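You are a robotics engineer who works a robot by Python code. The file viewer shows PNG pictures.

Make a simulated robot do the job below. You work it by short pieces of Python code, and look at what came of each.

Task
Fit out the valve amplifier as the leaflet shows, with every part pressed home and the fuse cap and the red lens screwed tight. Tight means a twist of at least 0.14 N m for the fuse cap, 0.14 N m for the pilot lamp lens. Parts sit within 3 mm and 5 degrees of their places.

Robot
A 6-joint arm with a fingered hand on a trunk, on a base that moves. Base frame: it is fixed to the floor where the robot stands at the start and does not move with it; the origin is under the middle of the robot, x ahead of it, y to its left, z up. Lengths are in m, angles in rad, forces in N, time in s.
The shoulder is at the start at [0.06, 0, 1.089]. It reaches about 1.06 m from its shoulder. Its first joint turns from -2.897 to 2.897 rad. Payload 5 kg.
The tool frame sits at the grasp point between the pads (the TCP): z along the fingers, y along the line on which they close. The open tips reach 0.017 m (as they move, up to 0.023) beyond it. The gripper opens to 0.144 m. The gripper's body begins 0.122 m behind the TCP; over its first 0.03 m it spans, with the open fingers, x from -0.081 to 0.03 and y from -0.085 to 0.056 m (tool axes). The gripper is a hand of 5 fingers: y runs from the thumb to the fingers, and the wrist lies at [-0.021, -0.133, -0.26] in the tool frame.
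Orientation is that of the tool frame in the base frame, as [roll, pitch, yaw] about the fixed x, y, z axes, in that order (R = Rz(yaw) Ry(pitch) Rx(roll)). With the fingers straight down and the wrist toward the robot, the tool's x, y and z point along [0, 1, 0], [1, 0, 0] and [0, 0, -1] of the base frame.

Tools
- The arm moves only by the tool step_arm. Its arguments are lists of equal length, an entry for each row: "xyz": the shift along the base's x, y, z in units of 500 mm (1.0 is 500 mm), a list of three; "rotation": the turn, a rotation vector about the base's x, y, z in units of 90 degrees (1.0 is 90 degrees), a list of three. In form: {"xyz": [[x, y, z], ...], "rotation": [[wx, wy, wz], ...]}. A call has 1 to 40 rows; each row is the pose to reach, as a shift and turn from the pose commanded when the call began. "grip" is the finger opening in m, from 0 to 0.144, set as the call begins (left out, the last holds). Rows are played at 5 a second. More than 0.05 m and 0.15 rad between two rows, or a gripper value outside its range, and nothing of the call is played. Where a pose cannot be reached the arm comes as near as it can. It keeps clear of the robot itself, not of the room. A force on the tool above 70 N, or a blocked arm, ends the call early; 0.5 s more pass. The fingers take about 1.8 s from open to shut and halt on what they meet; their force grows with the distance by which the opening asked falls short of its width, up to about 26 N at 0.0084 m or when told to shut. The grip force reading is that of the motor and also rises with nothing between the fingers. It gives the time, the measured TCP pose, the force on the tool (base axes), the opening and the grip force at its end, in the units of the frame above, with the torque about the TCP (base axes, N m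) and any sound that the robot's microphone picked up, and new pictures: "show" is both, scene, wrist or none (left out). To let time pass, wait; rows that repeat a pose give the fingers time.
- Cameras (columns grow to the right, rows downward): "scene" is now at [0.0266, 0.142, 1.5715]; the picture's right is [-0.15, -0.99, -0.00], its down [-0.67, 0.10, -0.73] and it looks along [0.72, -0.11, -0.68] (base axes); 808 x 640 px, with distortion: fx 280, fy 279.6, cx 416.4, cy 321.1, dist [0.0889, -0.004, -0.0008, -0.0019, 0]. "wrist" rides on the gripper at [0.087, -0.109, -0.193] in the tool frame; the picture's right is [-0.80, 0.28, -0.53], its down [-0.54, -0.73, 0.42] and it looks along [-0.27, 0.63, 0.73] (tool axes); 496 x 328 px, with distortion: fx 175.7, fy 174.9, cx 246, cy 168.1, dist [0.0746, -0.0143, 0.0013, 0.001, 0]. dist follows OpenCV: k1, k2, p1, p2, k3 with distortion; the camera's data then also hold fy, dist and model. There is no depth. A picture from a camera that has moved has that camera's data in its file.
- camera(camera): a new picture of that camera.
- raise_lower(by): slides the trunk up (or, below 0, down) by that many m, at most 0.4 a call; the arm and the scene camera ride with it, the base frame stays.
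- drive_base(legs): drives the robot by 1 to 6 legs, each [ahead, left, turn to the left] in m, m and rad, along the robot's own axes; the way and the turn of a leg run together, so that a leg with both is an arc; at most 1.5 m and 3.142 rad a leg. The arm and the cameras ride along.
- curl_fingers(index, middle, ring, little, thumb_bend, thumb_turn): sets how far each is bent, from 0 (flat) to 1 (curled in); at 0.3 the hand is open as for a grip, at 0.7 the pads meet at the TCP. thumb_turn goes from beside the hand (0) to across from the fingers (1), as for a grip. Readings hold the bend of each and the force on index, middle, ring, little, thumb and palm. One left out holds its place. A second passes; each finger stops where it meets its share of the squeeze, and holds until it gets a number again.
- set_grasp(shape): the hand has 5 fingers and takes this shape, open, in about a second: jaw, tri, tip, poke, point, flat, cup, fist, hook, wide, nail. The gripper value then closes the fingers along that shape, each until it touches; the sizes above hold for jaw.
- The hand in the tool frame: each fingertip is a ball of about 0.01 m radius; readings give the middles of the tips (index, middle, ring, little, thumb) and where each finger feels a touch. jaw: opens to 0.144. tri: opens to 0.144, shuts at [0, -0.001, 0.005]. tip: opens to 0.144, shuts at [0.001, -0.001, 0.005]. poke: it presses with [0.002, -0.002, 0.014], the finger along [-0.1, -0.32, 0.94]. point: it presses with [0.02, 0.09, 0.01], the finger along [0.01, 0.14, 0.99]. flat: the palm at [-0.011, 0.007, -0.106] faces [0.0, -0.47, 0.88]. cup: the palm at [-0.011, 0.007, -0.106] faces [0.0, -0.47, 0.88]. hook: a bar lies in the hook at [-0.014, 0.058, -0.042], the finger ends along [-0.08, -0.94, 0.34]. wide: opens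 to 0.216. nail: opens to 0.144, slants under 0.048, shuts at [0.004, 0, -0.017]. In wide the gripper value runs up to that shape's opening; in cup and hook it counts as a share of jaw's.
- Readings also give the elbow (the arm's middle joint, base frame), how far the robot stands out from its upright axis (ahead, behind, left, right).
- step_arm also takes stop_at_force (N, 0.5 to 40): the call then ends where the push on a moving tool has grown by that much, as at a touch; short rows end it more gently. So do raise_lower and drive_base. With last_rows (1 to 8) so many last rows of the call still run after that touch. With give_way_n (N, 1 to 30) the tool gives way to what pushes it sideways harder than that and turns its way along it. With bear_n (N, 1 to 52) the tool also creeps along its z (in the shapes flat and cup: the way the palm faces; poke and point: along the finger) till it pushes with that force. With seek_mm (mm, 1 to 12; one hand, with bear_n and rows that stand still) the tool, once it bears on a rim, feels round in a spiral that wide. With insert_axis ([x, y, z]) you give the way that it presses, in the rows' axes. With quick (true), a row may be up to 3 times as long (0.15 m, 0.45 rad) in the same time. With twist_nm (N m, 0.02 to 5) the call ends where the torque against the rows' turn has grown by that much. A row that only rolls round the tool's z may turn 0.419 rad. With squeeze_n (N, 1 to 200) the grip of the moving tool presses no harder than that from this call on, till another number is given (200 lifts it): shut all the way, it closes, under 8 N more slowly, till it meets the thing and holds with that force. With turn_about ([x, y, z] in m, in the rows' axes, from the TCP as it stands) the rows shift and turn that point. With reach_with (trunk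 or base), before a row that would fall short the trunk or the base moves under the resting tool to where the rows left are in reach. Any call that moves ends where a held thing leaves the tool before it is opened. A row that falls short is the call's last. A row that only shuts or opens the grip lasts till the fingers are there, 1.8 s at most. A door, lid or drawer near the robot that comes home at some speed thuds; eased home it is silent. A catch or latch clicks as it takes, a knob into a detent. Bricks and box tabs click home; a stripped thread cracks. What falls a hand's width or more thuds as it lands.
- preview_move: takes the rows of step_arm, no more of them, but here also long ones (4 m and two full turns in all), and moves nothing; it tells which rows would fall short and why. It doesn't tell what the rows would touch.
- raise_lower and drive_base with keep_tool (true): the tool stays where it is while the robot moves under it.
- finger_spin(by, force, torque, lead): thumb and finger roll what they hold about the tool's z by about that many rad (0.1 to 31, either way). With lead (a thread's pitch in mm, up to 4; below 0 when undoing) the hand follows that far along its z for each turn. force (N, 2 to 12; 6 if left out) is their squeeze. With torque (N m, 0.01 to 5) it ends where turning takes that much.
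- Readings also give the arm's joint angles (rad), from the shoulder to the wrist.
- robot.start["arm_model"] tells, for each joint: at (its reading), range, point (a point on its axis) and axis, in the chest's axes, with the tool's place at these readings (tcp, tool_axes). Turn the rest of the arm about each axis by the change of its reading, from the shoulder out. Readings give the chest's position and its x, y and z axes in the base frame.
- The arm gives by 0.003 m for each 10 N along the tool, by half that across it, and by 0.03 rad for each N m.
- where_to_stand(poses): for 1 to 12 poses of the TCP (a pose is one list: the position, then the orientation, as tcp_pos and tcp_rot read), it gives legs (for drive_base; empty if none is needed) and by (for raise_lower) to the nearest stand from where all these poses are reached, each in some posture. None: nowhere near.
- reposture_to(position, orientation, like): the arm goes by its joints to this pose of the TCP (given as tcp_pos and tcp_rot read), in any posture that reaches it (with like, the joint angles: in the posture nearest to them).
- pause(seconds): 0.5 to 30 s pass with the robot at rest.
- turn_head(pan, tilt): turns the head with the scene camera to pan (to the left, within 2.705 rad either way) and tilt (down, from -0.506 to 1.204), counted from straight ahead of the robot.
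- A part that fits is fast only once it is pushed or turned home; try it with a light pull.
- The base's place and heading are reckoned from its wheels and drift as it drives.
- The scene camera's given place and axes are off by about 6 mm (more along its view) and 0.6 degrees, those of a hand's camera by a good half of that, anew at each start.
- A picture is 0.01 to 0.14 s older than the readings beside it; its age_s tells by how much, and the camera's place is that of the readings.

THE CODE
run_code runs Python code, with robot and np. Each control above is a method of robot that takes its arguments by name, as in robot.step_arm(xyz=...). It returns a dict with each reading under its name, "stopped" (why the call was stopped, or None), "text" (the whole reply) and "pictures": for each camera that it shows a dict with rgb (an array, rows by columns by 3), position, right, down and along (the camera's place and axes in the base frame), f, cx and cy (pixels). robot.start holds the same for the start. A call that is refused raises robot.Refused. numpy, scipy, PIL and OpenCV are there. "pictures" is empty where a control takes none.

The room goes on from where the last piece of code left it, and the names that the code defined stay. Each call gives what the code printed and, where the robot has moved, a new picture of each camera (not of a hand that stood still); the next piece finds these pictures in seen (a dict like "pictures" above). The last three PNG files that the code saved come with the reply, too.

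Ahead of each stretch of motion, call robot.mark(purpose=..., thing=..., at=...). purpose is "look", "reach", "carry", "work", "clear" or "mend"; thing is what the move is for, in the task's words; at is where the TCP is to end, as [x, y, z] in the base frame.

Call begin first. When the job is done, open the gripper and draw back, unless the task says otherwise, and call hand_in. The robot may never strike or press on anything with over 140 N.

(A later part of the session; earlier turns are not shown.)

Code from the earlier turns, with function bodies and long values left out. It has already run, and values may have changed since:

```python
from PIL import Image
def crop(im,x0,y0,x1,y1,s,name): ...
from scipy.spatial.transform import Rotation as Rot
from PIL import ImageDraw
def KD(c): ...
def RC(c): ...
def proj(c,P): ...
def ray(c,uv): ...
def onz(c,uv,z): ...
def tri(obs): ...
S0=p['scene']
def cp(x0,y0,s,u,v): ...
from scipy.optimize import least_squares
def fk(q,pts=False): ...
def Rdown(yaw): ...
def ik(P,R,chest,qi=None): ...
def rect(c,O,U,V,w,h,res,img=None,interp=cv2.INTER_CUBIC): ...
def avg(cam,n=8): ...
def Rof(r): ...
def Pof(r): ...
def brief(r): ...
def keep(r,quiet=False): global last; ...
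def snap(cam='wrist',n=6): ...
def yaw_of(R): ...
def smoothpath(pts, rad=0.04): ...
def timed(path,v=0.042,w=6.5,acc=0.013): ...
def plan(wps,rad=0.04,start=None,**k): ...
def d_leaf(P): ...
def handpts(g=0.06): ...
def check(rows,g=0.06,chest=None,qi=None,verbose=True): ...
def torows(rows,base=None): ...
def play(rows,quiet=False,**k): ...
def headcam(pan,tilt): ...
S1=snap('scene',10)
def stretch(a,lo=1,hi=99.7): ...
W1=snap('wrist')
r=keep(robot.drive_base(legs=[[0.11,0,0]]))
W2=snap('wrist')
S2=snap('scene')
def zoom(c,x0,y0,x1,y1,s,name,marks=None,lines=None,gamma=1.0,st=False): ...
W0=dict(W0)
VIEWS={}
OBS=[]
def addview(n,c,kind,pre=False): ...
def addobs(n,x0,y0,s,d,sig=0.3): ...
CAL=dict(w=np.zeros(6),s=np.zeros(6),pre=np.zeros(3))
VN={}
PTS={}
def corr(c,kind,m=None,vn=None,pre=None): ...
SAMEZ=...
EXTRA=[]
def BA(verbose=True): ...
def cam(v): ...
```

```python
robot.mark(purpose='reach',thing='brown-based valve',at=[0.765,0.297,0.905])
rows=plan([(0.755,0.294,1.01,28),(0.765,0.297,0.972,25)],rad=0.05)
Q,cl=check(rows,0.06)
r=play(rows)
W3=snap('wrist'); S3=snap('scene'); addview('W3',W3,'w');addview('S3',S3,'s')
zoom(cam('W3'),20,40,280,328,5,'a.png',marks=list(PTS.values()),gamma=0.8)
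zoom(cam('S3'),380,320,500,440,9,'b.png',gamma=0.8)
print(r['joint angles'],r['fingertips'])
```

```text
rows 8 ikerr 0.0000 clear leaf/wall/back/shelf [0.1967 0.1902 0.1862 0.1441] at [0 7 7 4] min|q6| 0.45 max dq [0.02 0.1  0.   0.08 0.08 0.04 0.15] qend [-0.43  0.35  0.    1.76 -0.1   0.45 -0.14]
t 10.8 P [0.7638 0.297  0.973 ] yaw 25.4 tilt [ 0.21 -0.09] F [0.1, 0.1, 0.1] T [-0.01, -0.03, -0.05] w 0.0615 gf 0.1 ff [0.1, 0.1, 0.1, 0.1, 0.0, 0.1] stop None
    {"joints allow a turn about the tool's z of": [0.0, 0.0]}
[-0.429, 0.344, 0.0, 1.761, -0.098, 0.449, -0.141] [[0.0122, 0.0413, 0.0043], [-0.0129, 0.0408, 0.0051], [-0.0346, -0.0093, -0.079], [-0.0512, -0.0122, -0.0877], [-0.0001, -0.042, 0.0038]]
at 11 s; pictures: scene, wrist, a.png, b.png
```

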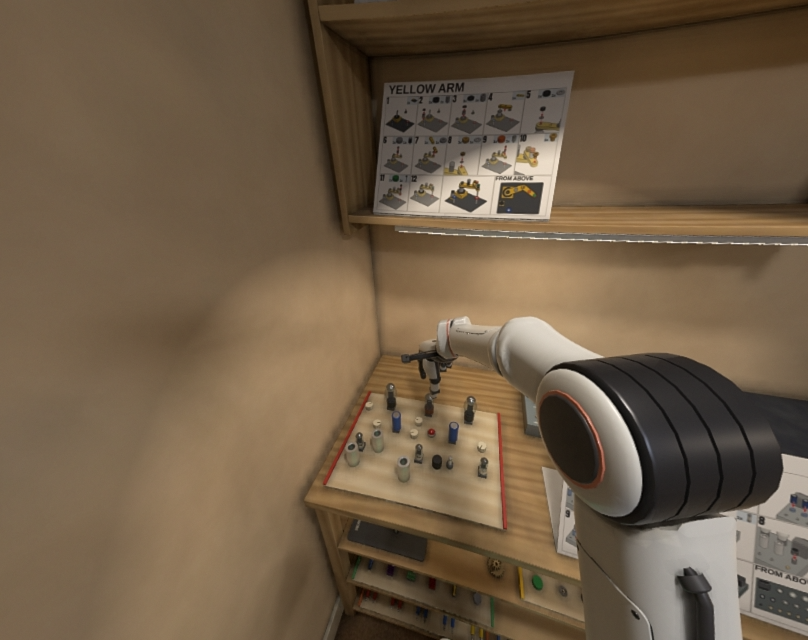

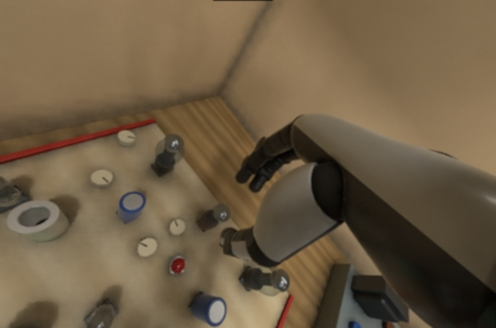

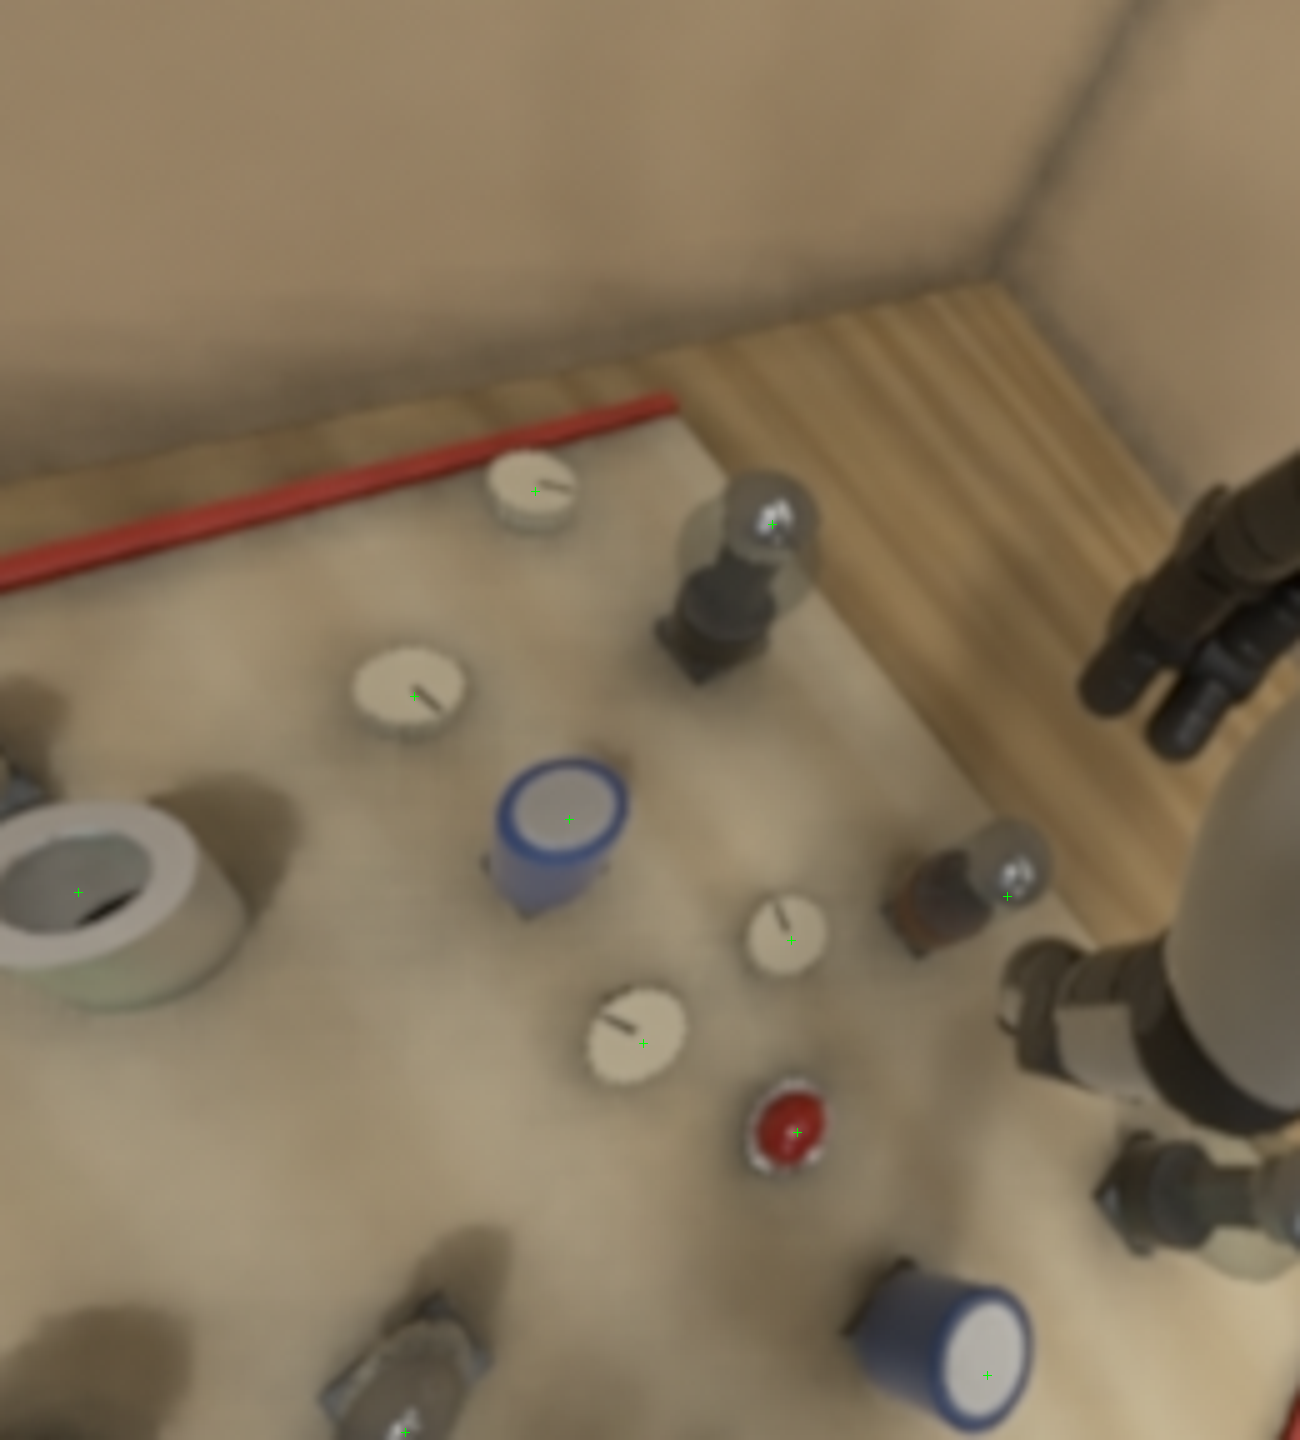

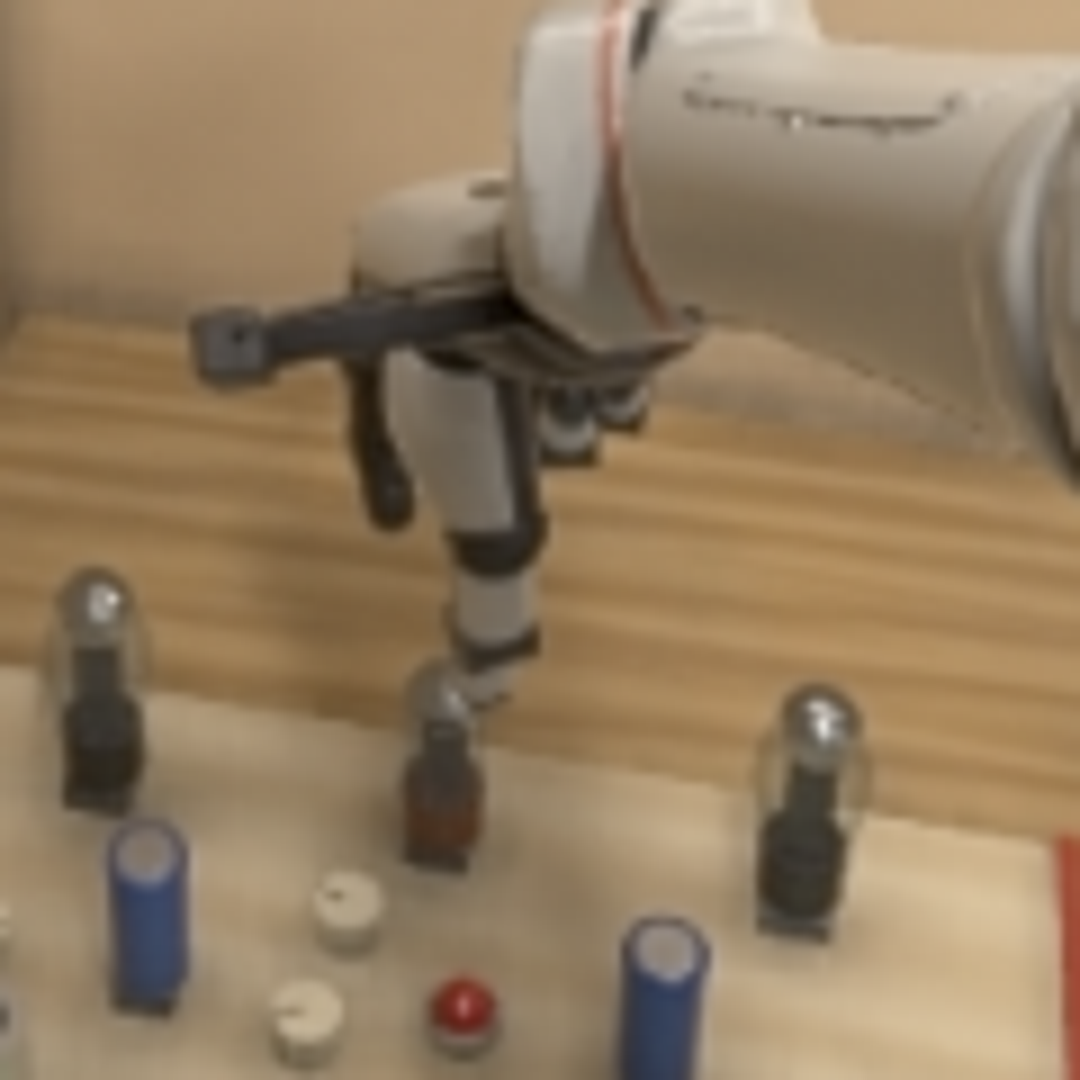

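```python
from scipy.ndimage import map_coordinates, gaussian_filter1d, gaussian_filter
def circ(C,r,n=48,a0=0,a1=360):
    a=np.radians(np.linspace(a0,a1,n)); return np.array(C)+r*np.c_[np.cos(a),np.sin(a),0*a]
def samp(c,uv,wt):
    im=(c['f32'] if 'f32' in c else c['rgb'].astype(float))@np.array(wt,float)
    return map_coordinates(im,[uv[:,1],uv[:,0]],order=3,mode='nearest')
def fitcircle(c,C,r,wt=(1,1,1),sign=-1,span=0.003,fixr=False,arcs=((0,360),),it=3):
    # sign -1: value falls going outward
    C=np.array(C,float); a=np.radians(np.concatenate([np.arange(a0,a1,6) for a0,a1 in arcs])); D=np.c_[np.cos(a),np.sin(a),0*a]
    for k in range(it):
        t=np.linspace(-span,span,41); P=C+D[:,None,:]*(r+t)[None,:,None]
        uv=proj(c,P.reshape(-1,3)); v=samp(c,uv,wt).reshape(len(a),-1); g=sign*np.gradient(gaussian_filter1d(v,1.5,axis=1,mode='nearest'),axis=1)
        ins=((uv[:,0]>1)&(uv[:,1]>1)&(uv[:,0]<c['rgb'].shape[1]-2)&(uv[:,1]<c['rgb'].shape[0]-2)).reshape(len(a),-1).all(1)
        j=g.argmax(1); w=np.clip(g.max(1),0,None)*((j>1)&(j<39))*ins; w=np.minimum(w/(np.percentile(w,75)+1e-9),1)
        E=P[np.arange(len(a)),j]
        s=least_squares(lambda x:w*(np.hypot(E[:,0]-x[0],E[:,1]-x[1])-(r if fixr else x[2])),[C[0],C[1],r],loss='cauchy',f_scale=0.0004,x_scale=0.001)
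        C[:2]=s.x[:2]; r=r if fixr else s.x[2]; span=max(span*0.7,0.0018)
    return C,r,np.median(np.abs(s.fun))
def setobs(v,k,uv,sig=0.2):
    OBS[:]=[o for o in OBS if not(o[0]==v and o[1]==k)]; OBS.append((v,k,np.array(uv),sig))
addobs('W3',20,40,5,dict(k1=(533,483),k2=(409,687),k3=(787,935),k4=(636,1034),cap1=(565,808),cap2=(986,1357),sh2=(72,884),lens=(790,1127),pv1=(770,518),rect=(1007,865)))
addobs('S3',380,320,9,dict(k3=(349,899),k4=(307,1011),cap1=(147,857),cap2=(665,951),lens=(464,1006),pv1=(97,604),pv2=(821,722),rect=(441,693)))
BA(False)
c=cam('W3');L=[]
for k,r0,wt in (('k1',.011,(1,1,1)),('k2',.011,(1,1,1)),('k3',.011,(1,1,1)),('k4',.011,(1,1,1)),('cap1',.010,(1,.5,0)),('cap2',.010,(1,.5,0))):
    C,rr,e=fitcircle(c,PTS[k],r0,wt);print(k,C,rr,e,(C-PTS[k])*1000);L.append(circ(C,rr));setobs('W3',k,proj(c,C)[0])
BA()
zoom(cam('W3'),80,110,260,328,6,'a.png',marks=list(PTS.values()),lines=L,gamma=0.8)
```

```text
k1 [0.7467 0.5045 0.8485] 0.012193741346706642 0.00010011219308480248 [0.7951 0.7353 0.    ]
k2 [0.6843 0.4515 0.8485] 0.011875544936930667 9.657944399057003e-05 [0.5125 0.5835 0.    ]
k3 [0.7258 0.3254 0.8485] 0.011907218091436845 7.784575894561576e-05 [ 0.2186 -0.0205  0.    ]
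k4 [0.6788 0.3283 0.8485] 0.011930926361366388 8.583408568841027e-05 [0.1284 0.1036 0.    ]
cap1 [0.6859 0.3861 0.9006] 0.010624558271652453 6.866446044981119e-05 [0.0505 0.0869 0.    ]
cap2 [0.692  0.2105 0.9005] 0.010554592142882957 7.434330857351054e-05 [-0.0446 -0.1386  0.    ]
w [ 0.0019 -0.0007  0.0017  0.0017  0.0032 -0.0035] sd [0.002  0.0019 0.0023 0.003  0.003  0.0025]
s [-0.0006  0.0019 -0.0065  0.002  -0.0043 -0.0018] pre [ 0.0013 -0.0006 -0.0008]
S0 rms 0.18 vn [-0.   0.  -0.  -0.3  0.2  0.5] []
S1 rms 0.14 vn [-0.   0.  -0.   0.4 -0.  -0.1] []
S2 rms 0.13 vn [ 0. -0.  0.  0.  0. -0.] []
W0 rms 0.20 vn [-0.   0.  -0.1 -1.1  0.9 -0.1] []
W1 rms 0.22 vn [ 0.1 -0.1  0.1  0.1 -0.5  0.1] []
W2 rms 0.18 vn [-0.2  0.3  0.2  3.4  0.5  0.4] []
W3 rms 0.12 vn [ 0.1 -0.2 -0.1 -2.3  0.1 -0. ] []
S3 rms 0.17 vn [ 0.  -0.   0.   0.1 -0.1 -0.1] []
LBL [ 0.4914 -0.0412  0.8296] [2.7 2.2 4.5]
LTL [ 0.6404 -0.0368  1.0904] [3.5 2.3 3. ]
Sb [ 0.9444 -0.1248  0.8919] [6.1 4.6 5.3]
Sc1 [ 0.8665 -0.0353  0.8922] [5.5 3.8 5.4]
Sc2 [ 0.8635 -0.0906  0.8922] [6.9 3.8 5.5]
Sp1 [ 0.9436 -0.1891  0.8919] [7.4 4.5 5.3]
Sp2 [ 0.9451 -0.2546  0.8919] [7.5 5.  5.3]
cap1 [0.6856 0.3858 0.9012] [2.1 2.  2.9]
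cap2 [0.6916 0.2107 0.9011] [2.  1.9 2.9]
fcap [0.6055 0.2434 0.8605] [2.2 1.8 3.4]
fuse [0.6122 0.2082 0.8678] [2.1 1.8 3.2]
jack [ 0.8072 -0.0302  0.8833] [4.6 3.6 5.2]
k1 [0.7462 0.504  0.8487] [2.5 2.4 3. ]
k2 [0.684  0.4511 0.8487] [2.2 2.2 3. ]
k3 [0.7256 0.3253 0.8488] [2.3 2.  3. ]
k4 [0.6786 0.3281 0.8488] [2.1 1.9 3. ]
k5 [0.6863 0.1257 0.8488] [2.3 1.9 3. ]
lens [0.6965 0.2774 0.8456] [2.3 2.  3.5]
pv1 [0.7659 0.4303 0.9273] [3.4 2.6 4.2]
pv2 [0.7751 0.1713 0.9273] [4.2 2.2 4.2]
rect [0.7698 0.3016 0.9114] [3.1 2.1 4.2]
sh1 [0.5595 0.471  0.8982] [2.  2.1 2.9]
sh2 [0.6144 0.4188 0.8983] [2.  2.  2.9]
sh3 [0.554  0.3226 0.8982] [1.9 1.8 2.9]
sv1 [0.6024 0.4695 0.8881] [2.3 2.3 3.1]
sv2 [0.6083 0.2952 0.8881] [2.2 1.9 3.1]
sv3 [0.6143 0.1212 0.8881] [2.2 1.8 3.1]
at 11 s; pictures: a.png
```

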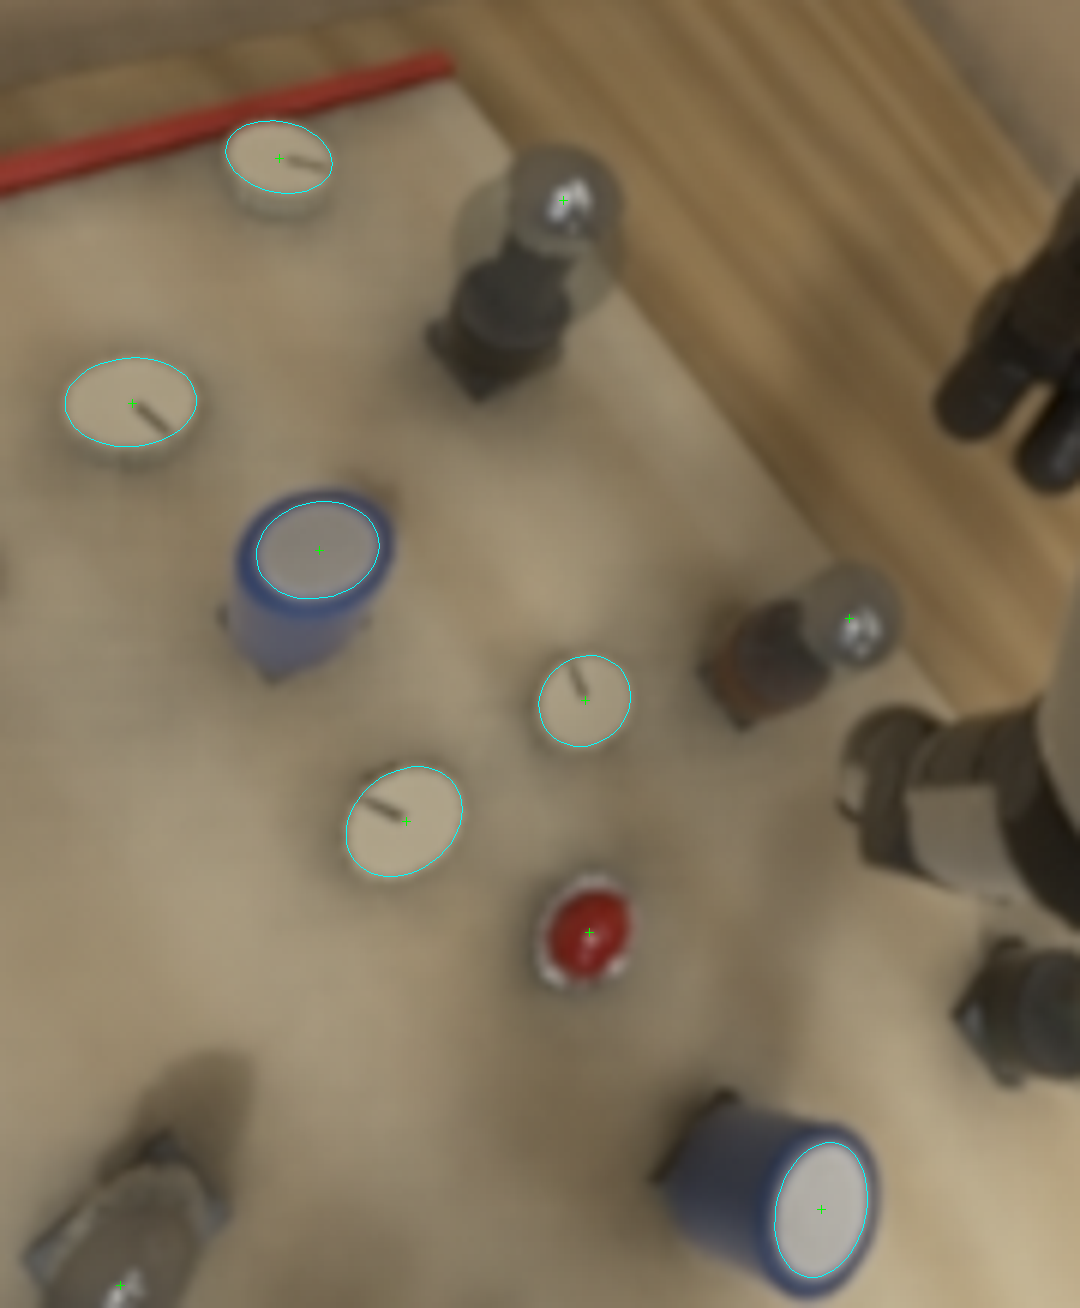

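```python
def sil(c,xy,prof,ax=(0,0,1)):
    # silhouette lines of a body of revolution; prof = [(z,r),...]
    xy=np.array(xy[:2]);d=xy-c['position'][:2];L=np.linalg.norm(d);d/=L;n=np.array([-d[1],d[0]]);out=[]
    for s in(1,-1): out.append(np.array([np.r_[xy+r*(s*n*np.sqrt(max(1-(r/L)**2,0))-d*r/L),z] for z,r in prof]))
    return out
def ball(c,C,r):
    d=np.array(C)-c['position'];d/=np.linalg.norm(d);u=np.cross(d,[0,0,1.]);u/=np.linalg.norm(u);v=np.cross(d,u);a=np.linspace(0,2*np.pi,40)[:,None]
    return C+r*(np.cos(a)*u+np.sin(a)*v)
def tipsw(c): return c['tips']@c['R'].T+c['P']
c=cam('W3')
for uv in((698,672),(745,730)):print('rect sq',onz(c,cp(80,110,6,*uv),0.834))
for uv in((425,333),(478,402)):print('pv1 sq',onz(c,cp(80,110,6,*uv),0.834))
for uv in((22,1260),(165,1125),(232,1218)):print('sv2 sq',onz(c,cp(80,110,6,*uv),0.834))
print('table corner',onz(c,cp(20,40,5,995,283),0.83),'tray corner',onz(c,cp(20,40,5,680,415),0.834))
def over(v,k,prof,box,s,name,tips=True):
    c=cam(v);P=PTS[k];L=sil(c,P,prof)+[circ([P[0],P[1],z],r) for z,r in prof[:2]]+[ball(c,P,0.013)]
    if tips: L+=[ball(c,t,0.01) for t in tipsw(c)[[0,1,4]]]
    zoom(c,*box,s,name,lines=L,gamma=0.7)
over('W3','rect',[(0.842,0.015),(0.865,0.015),(0.91,0.015)],(185,160,275,265),11,'a.png')
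over('S3','rect',[(0.842,0.015),(0.865,0.015),(0.91,0.015)],(410,365,450,425),18,'b.png')
over('S2','pv2',[(0.842,0.015),(0.865,0.015),(0.895,0.021),(0.927,0.014)],(420,365,490,430),16,'c.png')
```

```text
rect sq [0.7602 0.3114 0.834 ]
rect sq [0.7616 0.2883 0.834 ]
pv1 sq [0.7545 0.4448 0.834 ]
pv1 sq [0.7548 0.4183 0.834 ]
sv2 sq [0.5959 0.3046 0.834 ]
sv2 sq [0.6201 0.3073 0.834 ]
sv2 sq [0.6205 0.2835 0.834 ]
table corner [1.032  0.5599 0.83  ] tray corner [0.8141 0.5243 0.834 ]
at 11 s; pictures: a.png, b.png, c.png
```

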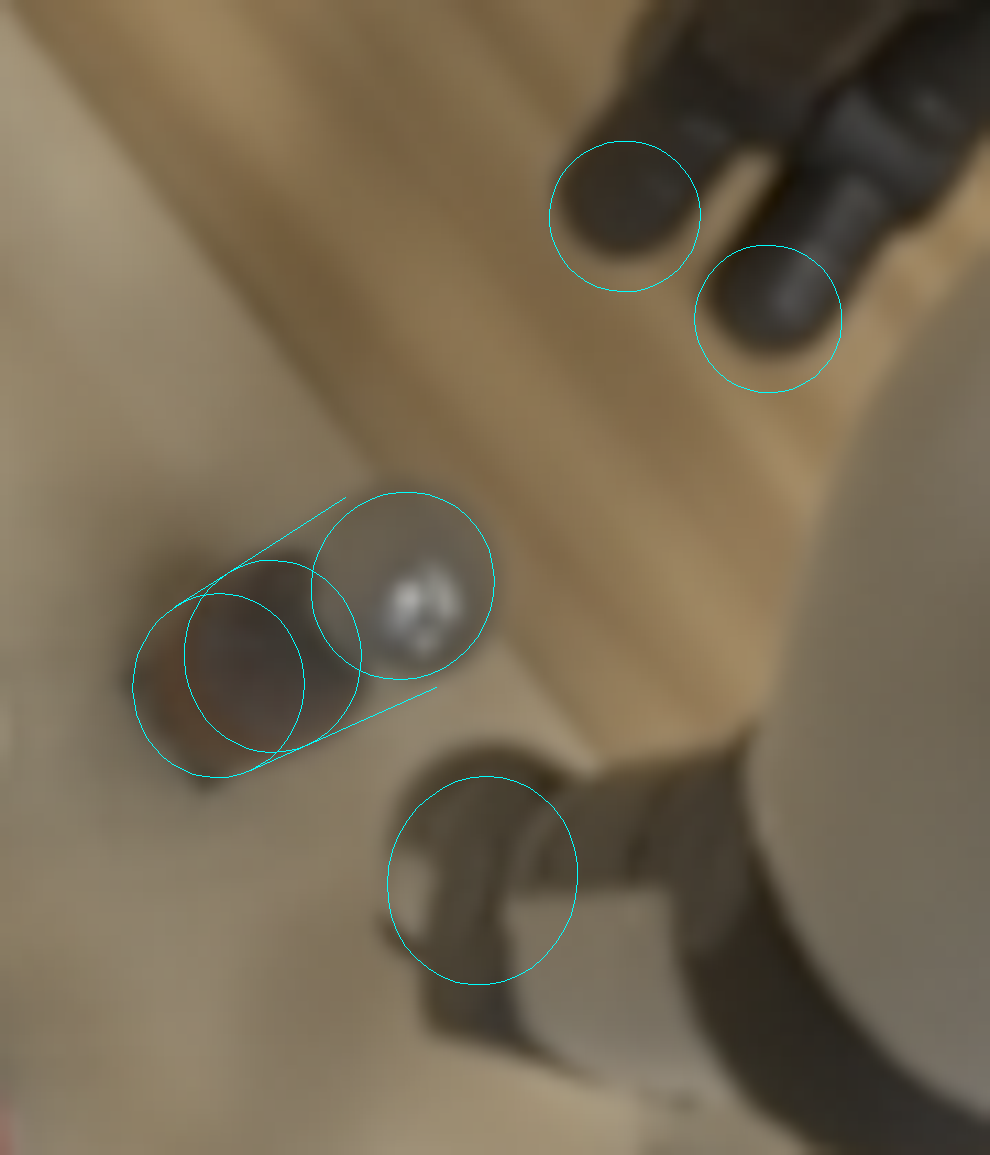

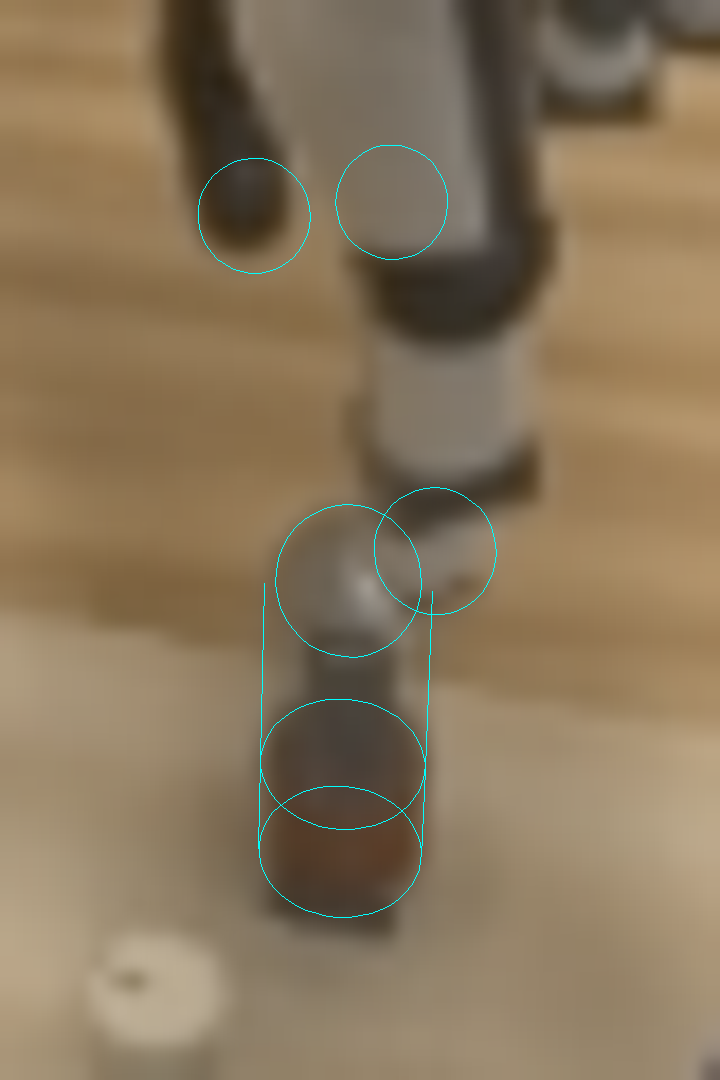

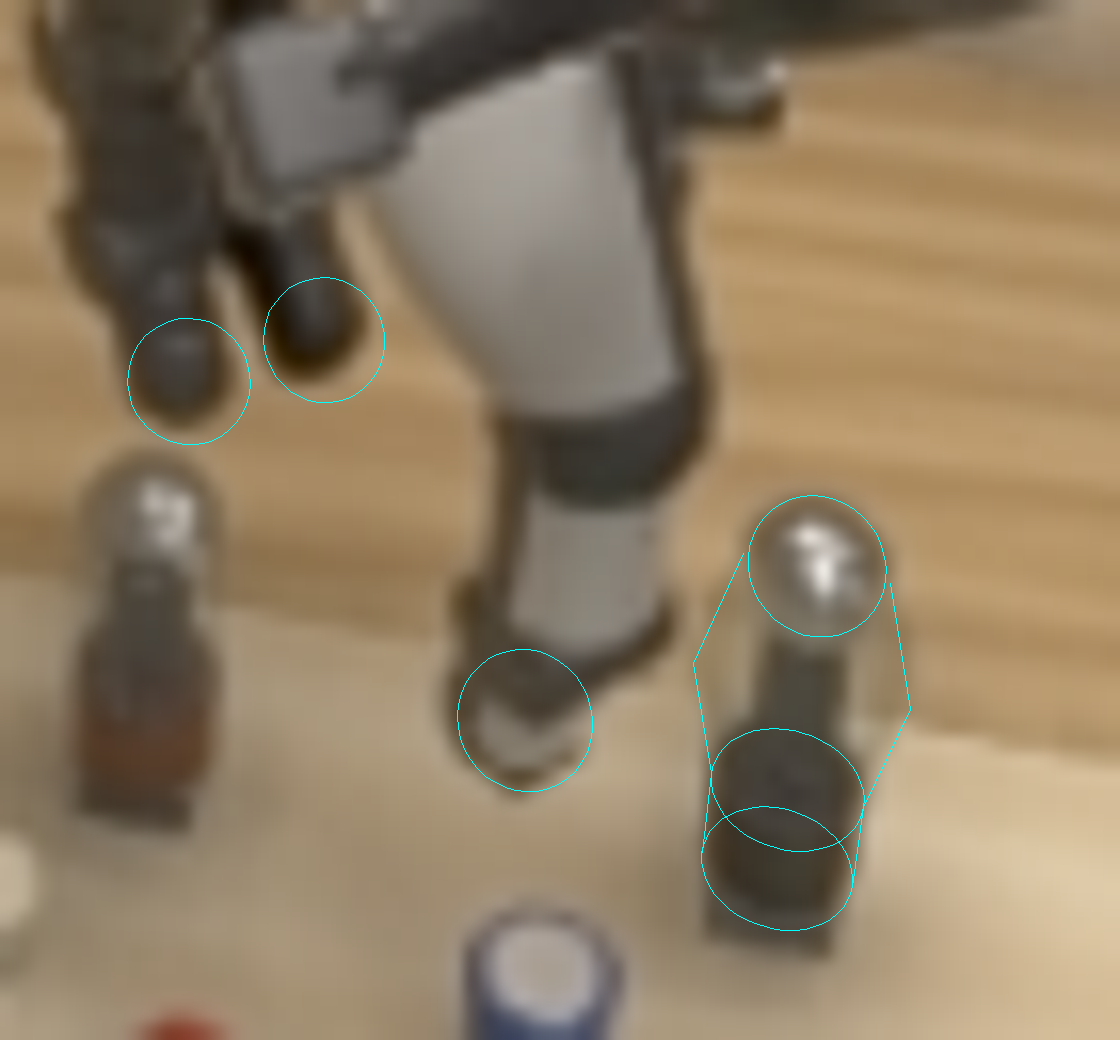

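```python
def tcp_for(xy,z,yaw,off=(0,0.0015)):
    R=Rdown(yaw); p=np.array([xy[0],xy[1],z])-R@np.array([off[0],off[1],0]); return np.r_[p,yaw]
def still(n=1,**k): return keep(robot.step_arm(xyz=[[0,0,0]]*n,rotation=[[0,0,0]]*n,**k))
g=tcp_for((0.771,0.301),0.898,25)
robot.mark(purpose='reach',thing='brown-based valve',at=g[:3].tolist())
rows=plan([g+[0,0,0.04,0],g],rad=0.02,v=0.025,acc=0.008)
r=play(rows,grip=0.052)
W4=snap('wrist');addview('W4',W4,'w')
over('W4','rect',[(0.842,0.015),(0.865,0.015),(0.91,0.015)],(185,160,275,265),10,'a.png')
zoom(cam('W4'),0,40,280,328,4,'b.png',marks=list(PTS.values()),gamma=0.8)
```

```text
t 12.5 P [0.7705 0.3019 0.8975] yaw 24.8 tilt [0.06 0.22] F [1.3, -0.3, -0.1] T [0.02, -0.01, 0.02] w 0.0525 gf 0.0 ff [0.1, 0.1, 0.1, 0.0, 0.1, 0.0] stop None
    {"joints allow a turn about the tool's z of": [0.0, 0.0]}
at 13 s; pictures: scene, wrist, a.png, b.png
```

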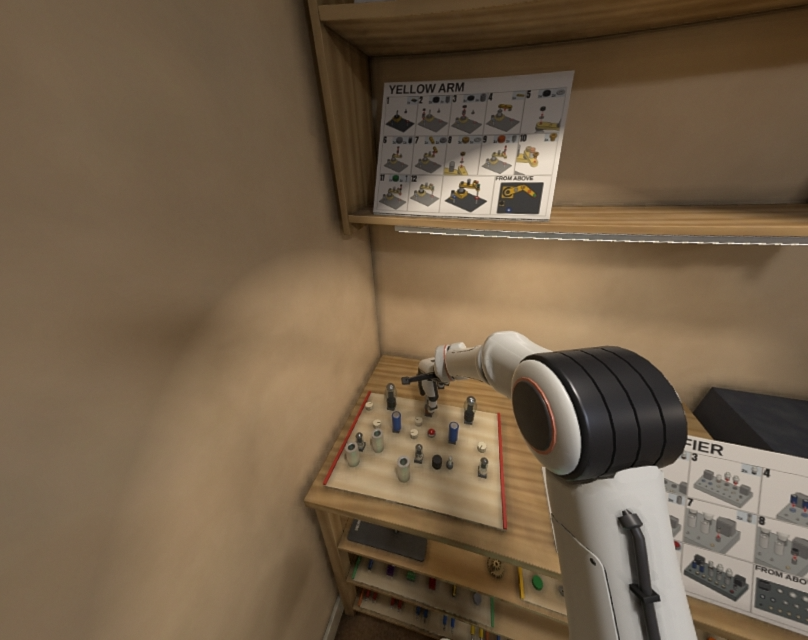

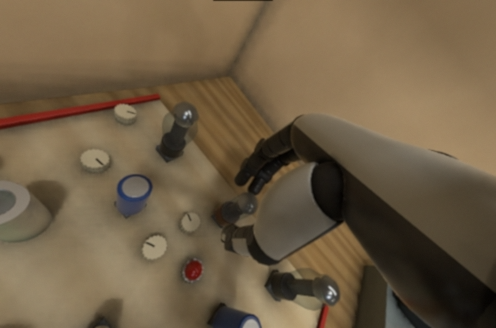

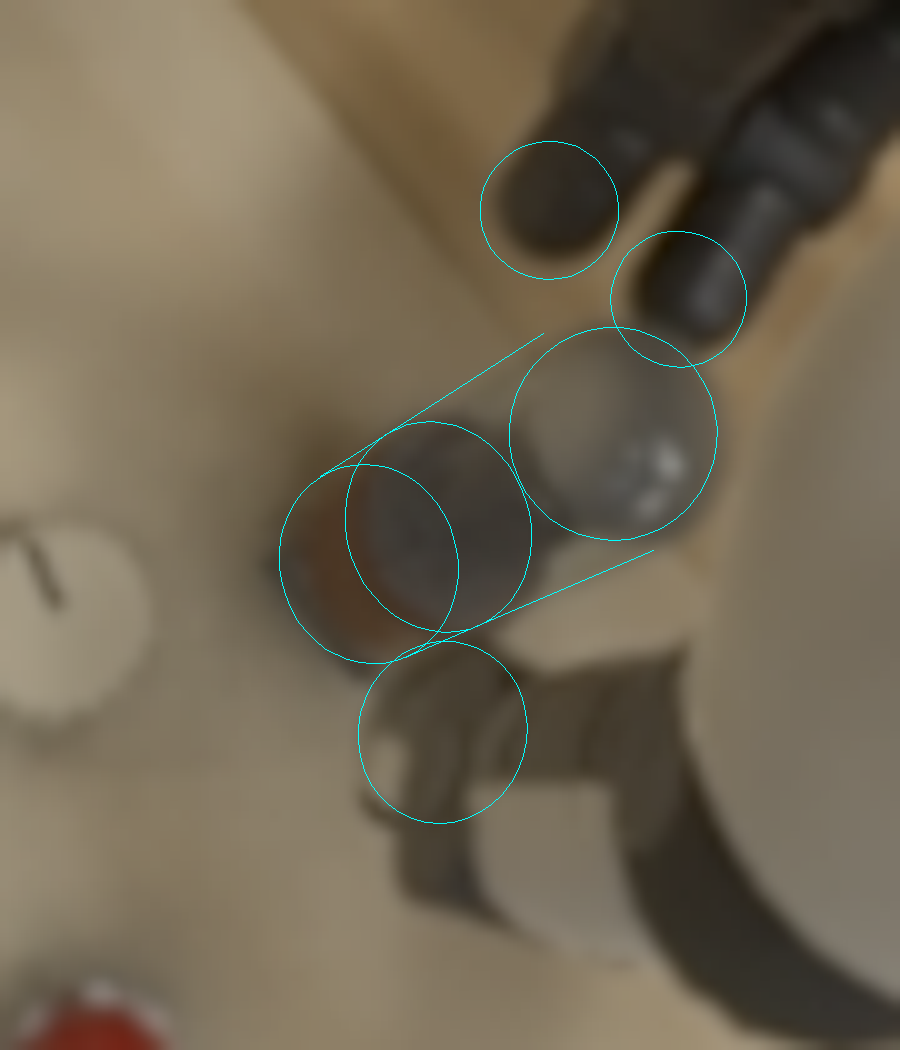

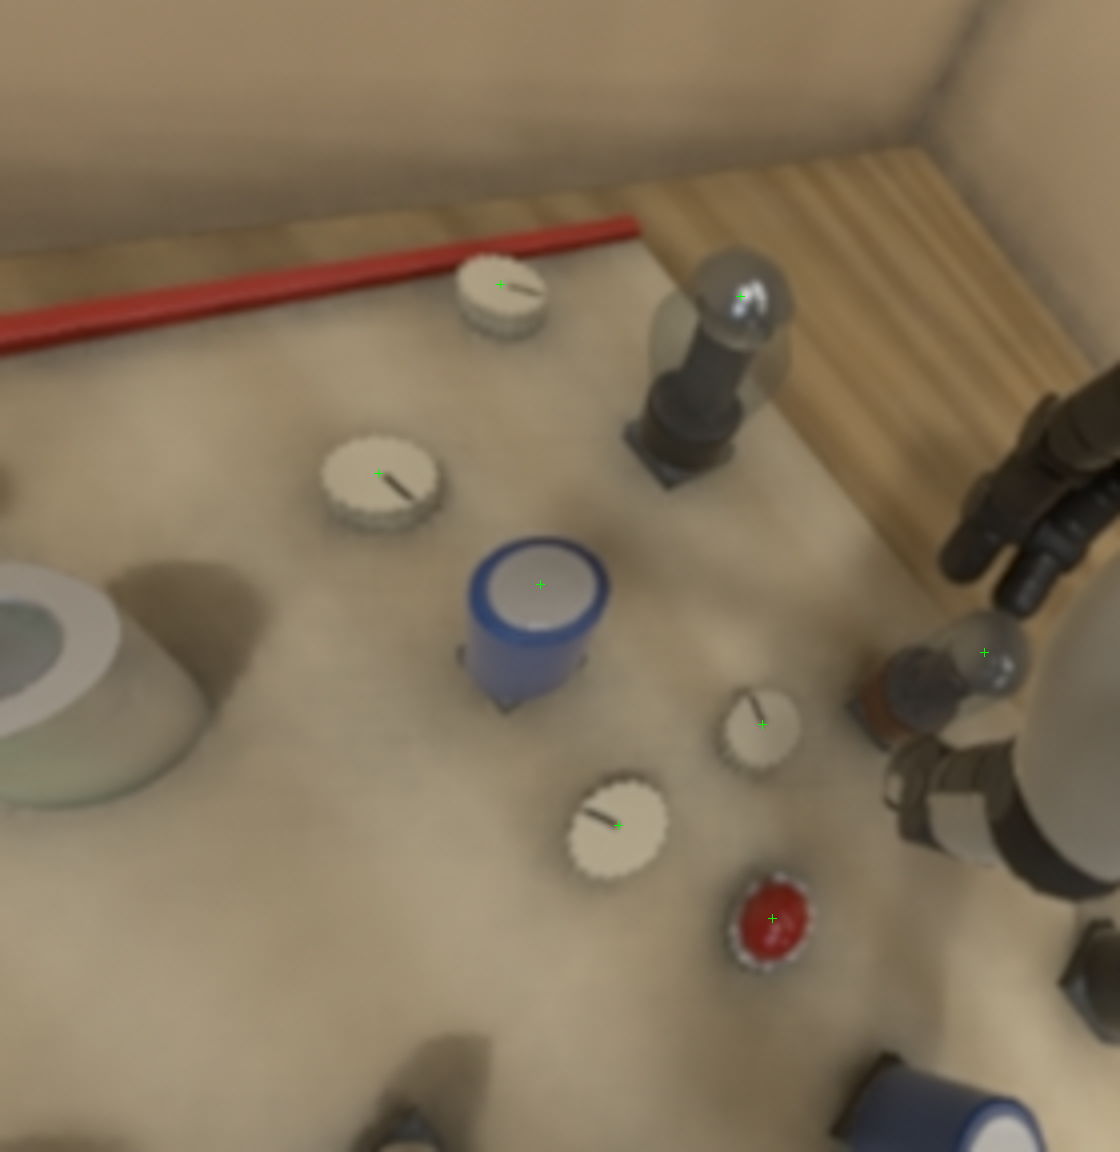

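```python
c=cam('W4')
for k,r0,wt in (('k1',.012,(1,1,1)),('k2',.012,(1,1,1)),('k3',.012,(1,1,1)),('k4',.012,(1,1,1)),('cap1',.0106,(1,.5,0))):
    C,rr,e=fitcircle(c,PTS[k],r0,wt);print(k,C,rr,e,(C-PTS[k])*1000);setobs('W4',k,proj(c,C)[0])
addobs('W4',0,40,4,dict(pv1=(742,298),lens=(774,921)));addobs('W4',185,160,10,dict(rect=(618,435)))
BA(False);print(PTS['rect'],CAL['w'])
r=still(1,grip=0.0,squeeze_n=20)
print(r['text'])
W5=snap('wrist');addview('W5',W5,'w')
over('W5','rect',[(0.842,0.015),(0.865,0.015),(0.91,0.015)],(185,160,275,265),10,'a.png')
```

```text
k1 [0.747  0.5039 0.8487] 0.012305492399275987 0.00011751934142074615 [ 0.7741 -0.0927  0.    ]
k2 [0.6845 0.4506 0.8487] 0.011932300979172153 0.00014514297606032896 [ 0.5064 -0.4603  0.    ]
k3 [0.7258 0.3244 0.8488] 0.011894136692716549 0.0001419032319857585 [ 0.1567 -0.9092  0.    ]
k4 [0.6786 0.3274 0.8488] 0.011934179062178533 0.00011324555040809451 [-0.0082 -0.6926  0.    ]
cap1 [0.686  0.385  0.9012] 0.010653172823270355 7.632986426697733e-05 [ 0.3383 -0.7859  0.    ]
[0.7694 0.301  0.9114] [ 0.0015 -0.0006  0.0013  0.0008  0.0039 -0.0037]
t 14.2 P [0.771  0.3003 0.898 ] yaw 24.8 tilt [0.11 0.24] F [0.3, -0.4, 0.6] T [-0.03, -0.01, 0.0] w 0.0248 gf 0.1 ff [0.3, 0.1, 0.0, 0.1, 0.4, 0.0] stop None
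    {'mean force': [0.03, 0.08, 0.04], 'touch': [None, None, None, None, [-0.0014, -0.0167, 0.0034]], "joints allow a turn about the tool's z of": [0.0, 0.0]}
time_s: 14.2
tcp_pos: [0.771, 0.3003, 0.898]
tcp_rot: [3.138, -0.003, 2.003]
force: [0.3, -0.4, 0.6]
mean force: [0.03, 0.08, 0.04]
wrist_torque: [-0.03, -0.01, 0.0]
width: 0.0248
gripper_force: 0.1
shape: tri
bend: [0.65, 0.64, 0.95, 0.96, 0.62, 1.0]
finger forces: [0.3, 0.1, 0.0, 0.1, 0.4, 0.0]
fingertips: [[0.0117, 0.0184, 0.0052], [-0.0114, 0.0198, 0.0045], [-0.035, -0.0103, -0.078], [-0.0523, -0.0121, -0.0882], [0.0001, -0.0267, 0.0039]]
touch: [-, -, -, -, [-0.0014, -0.0167, 0.0034]]
joint angles: [-0.429, 0.464, 0.0, 1.791, -0.042, 0.272, -0.096]
elbow: [0.3451, 0.0833, 1.3883]
joints allow a turn about the tool's z of: [0.0, 0.0]
trunk travel left (down, up): [-0.498, 0.092]
robot x, y, heading: [0.1118, 0.0017, -0.004]
stands out: [0.74, 0.319, 0.354, 0.319]
chest position: [0.1116, 0.0022, 1.0884]
chest axes: [[1.0, -0.0017, -0.0012], [0.0017, 1.0, -0.0012], [0.0012, 0.0012, 1.0]]
head pan, tilt: [0.25, 0.552]
at 14 s; pictures: scene, wrist, a.png
```

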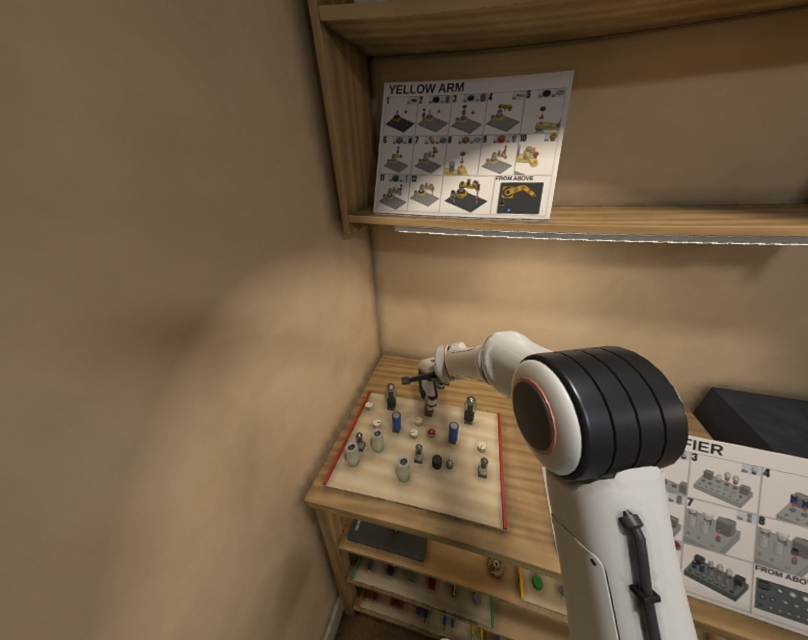

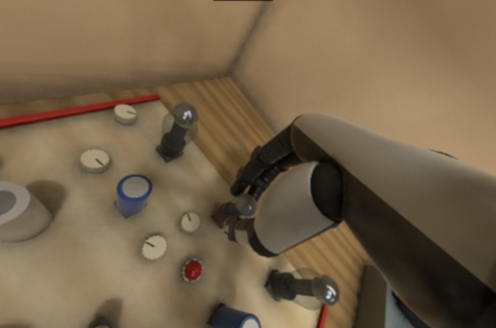

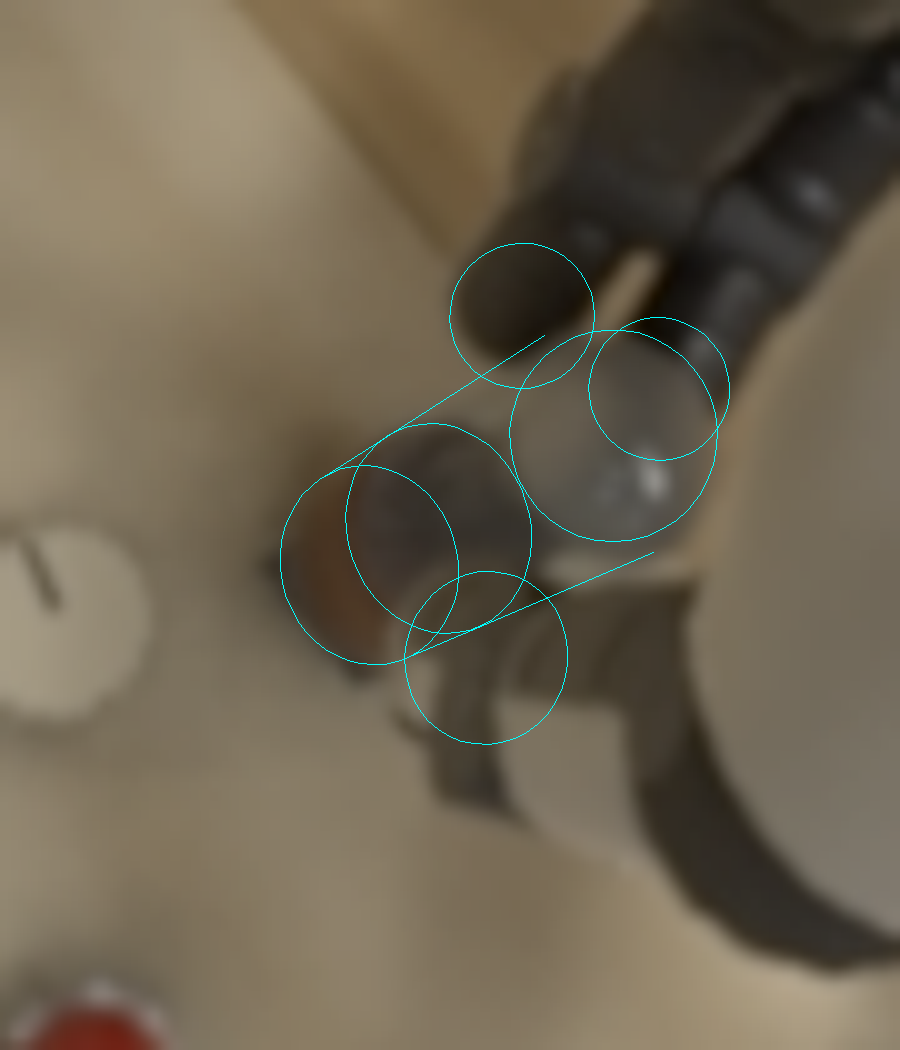

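```python
for c in (W4,W5): print(c['position'],c['along'],c['right'])
r=still(2,grip=0.0)
print(r['fingertips'],r['joint angles'])
W6=snap('wrist');addview('W6',W6,'w');c=W6;print(c['position'],c['along'],c['right'])
over('W6','rect',[(0.842,0.015),(0.865,0.015),(0.91,0.015)],(185,160,275,265),10,'a.png')
```

```text
[0.6356 0.3315 1.0907] [ 0.6804  0.0238 -0.7324] [ 0.5918 -0.6074  0.5301]
[0.6353 0.3314 1.0912] [ 0.6811  0.0239 -0.7317] [ 0.5912 -0.6076  0.5304]
t 15.1 P [0.7709 0.3002 0.8977] yaw 24.8 tilt [0.11 0.24] F [0.3, -0.1, -0.1] T [0.02, 0.01, -0.01] w 0.0219 gf 14.1 ff [6.2, 5.4, 0.0, 0.0, 11.4, 0.1] stop None
    {'mean force': [0.16, 0.02, 0.0], 'touch': [[0.0083, 0.0108, 0.006], [-0.0089, 0.0138, 0.0048], None, None, [-0.0022, -0.0151, 0.0038]], "joints allow a turn about the tool's z of": [0.0, 0.0]}
[[0.0126, 0.0172, 0.0047], [-0.0131, 0.019, 0.0044], [-0.0348, -0.0103, -0.0856], [-0.0505, -0.0093, -0.0938], [0.0003, -0.0241, 0.0039]] [-0.429, 0.464, 0.0, 1.791, -0.042, 0.272, -0.094]
[0.6354 0.3313 1.0909] [ 0.681   0.0237 -0.7318] [ 0.5912 -0.6077  0.5304]
at 15 s; pictures: scene, wrist, a.png
```

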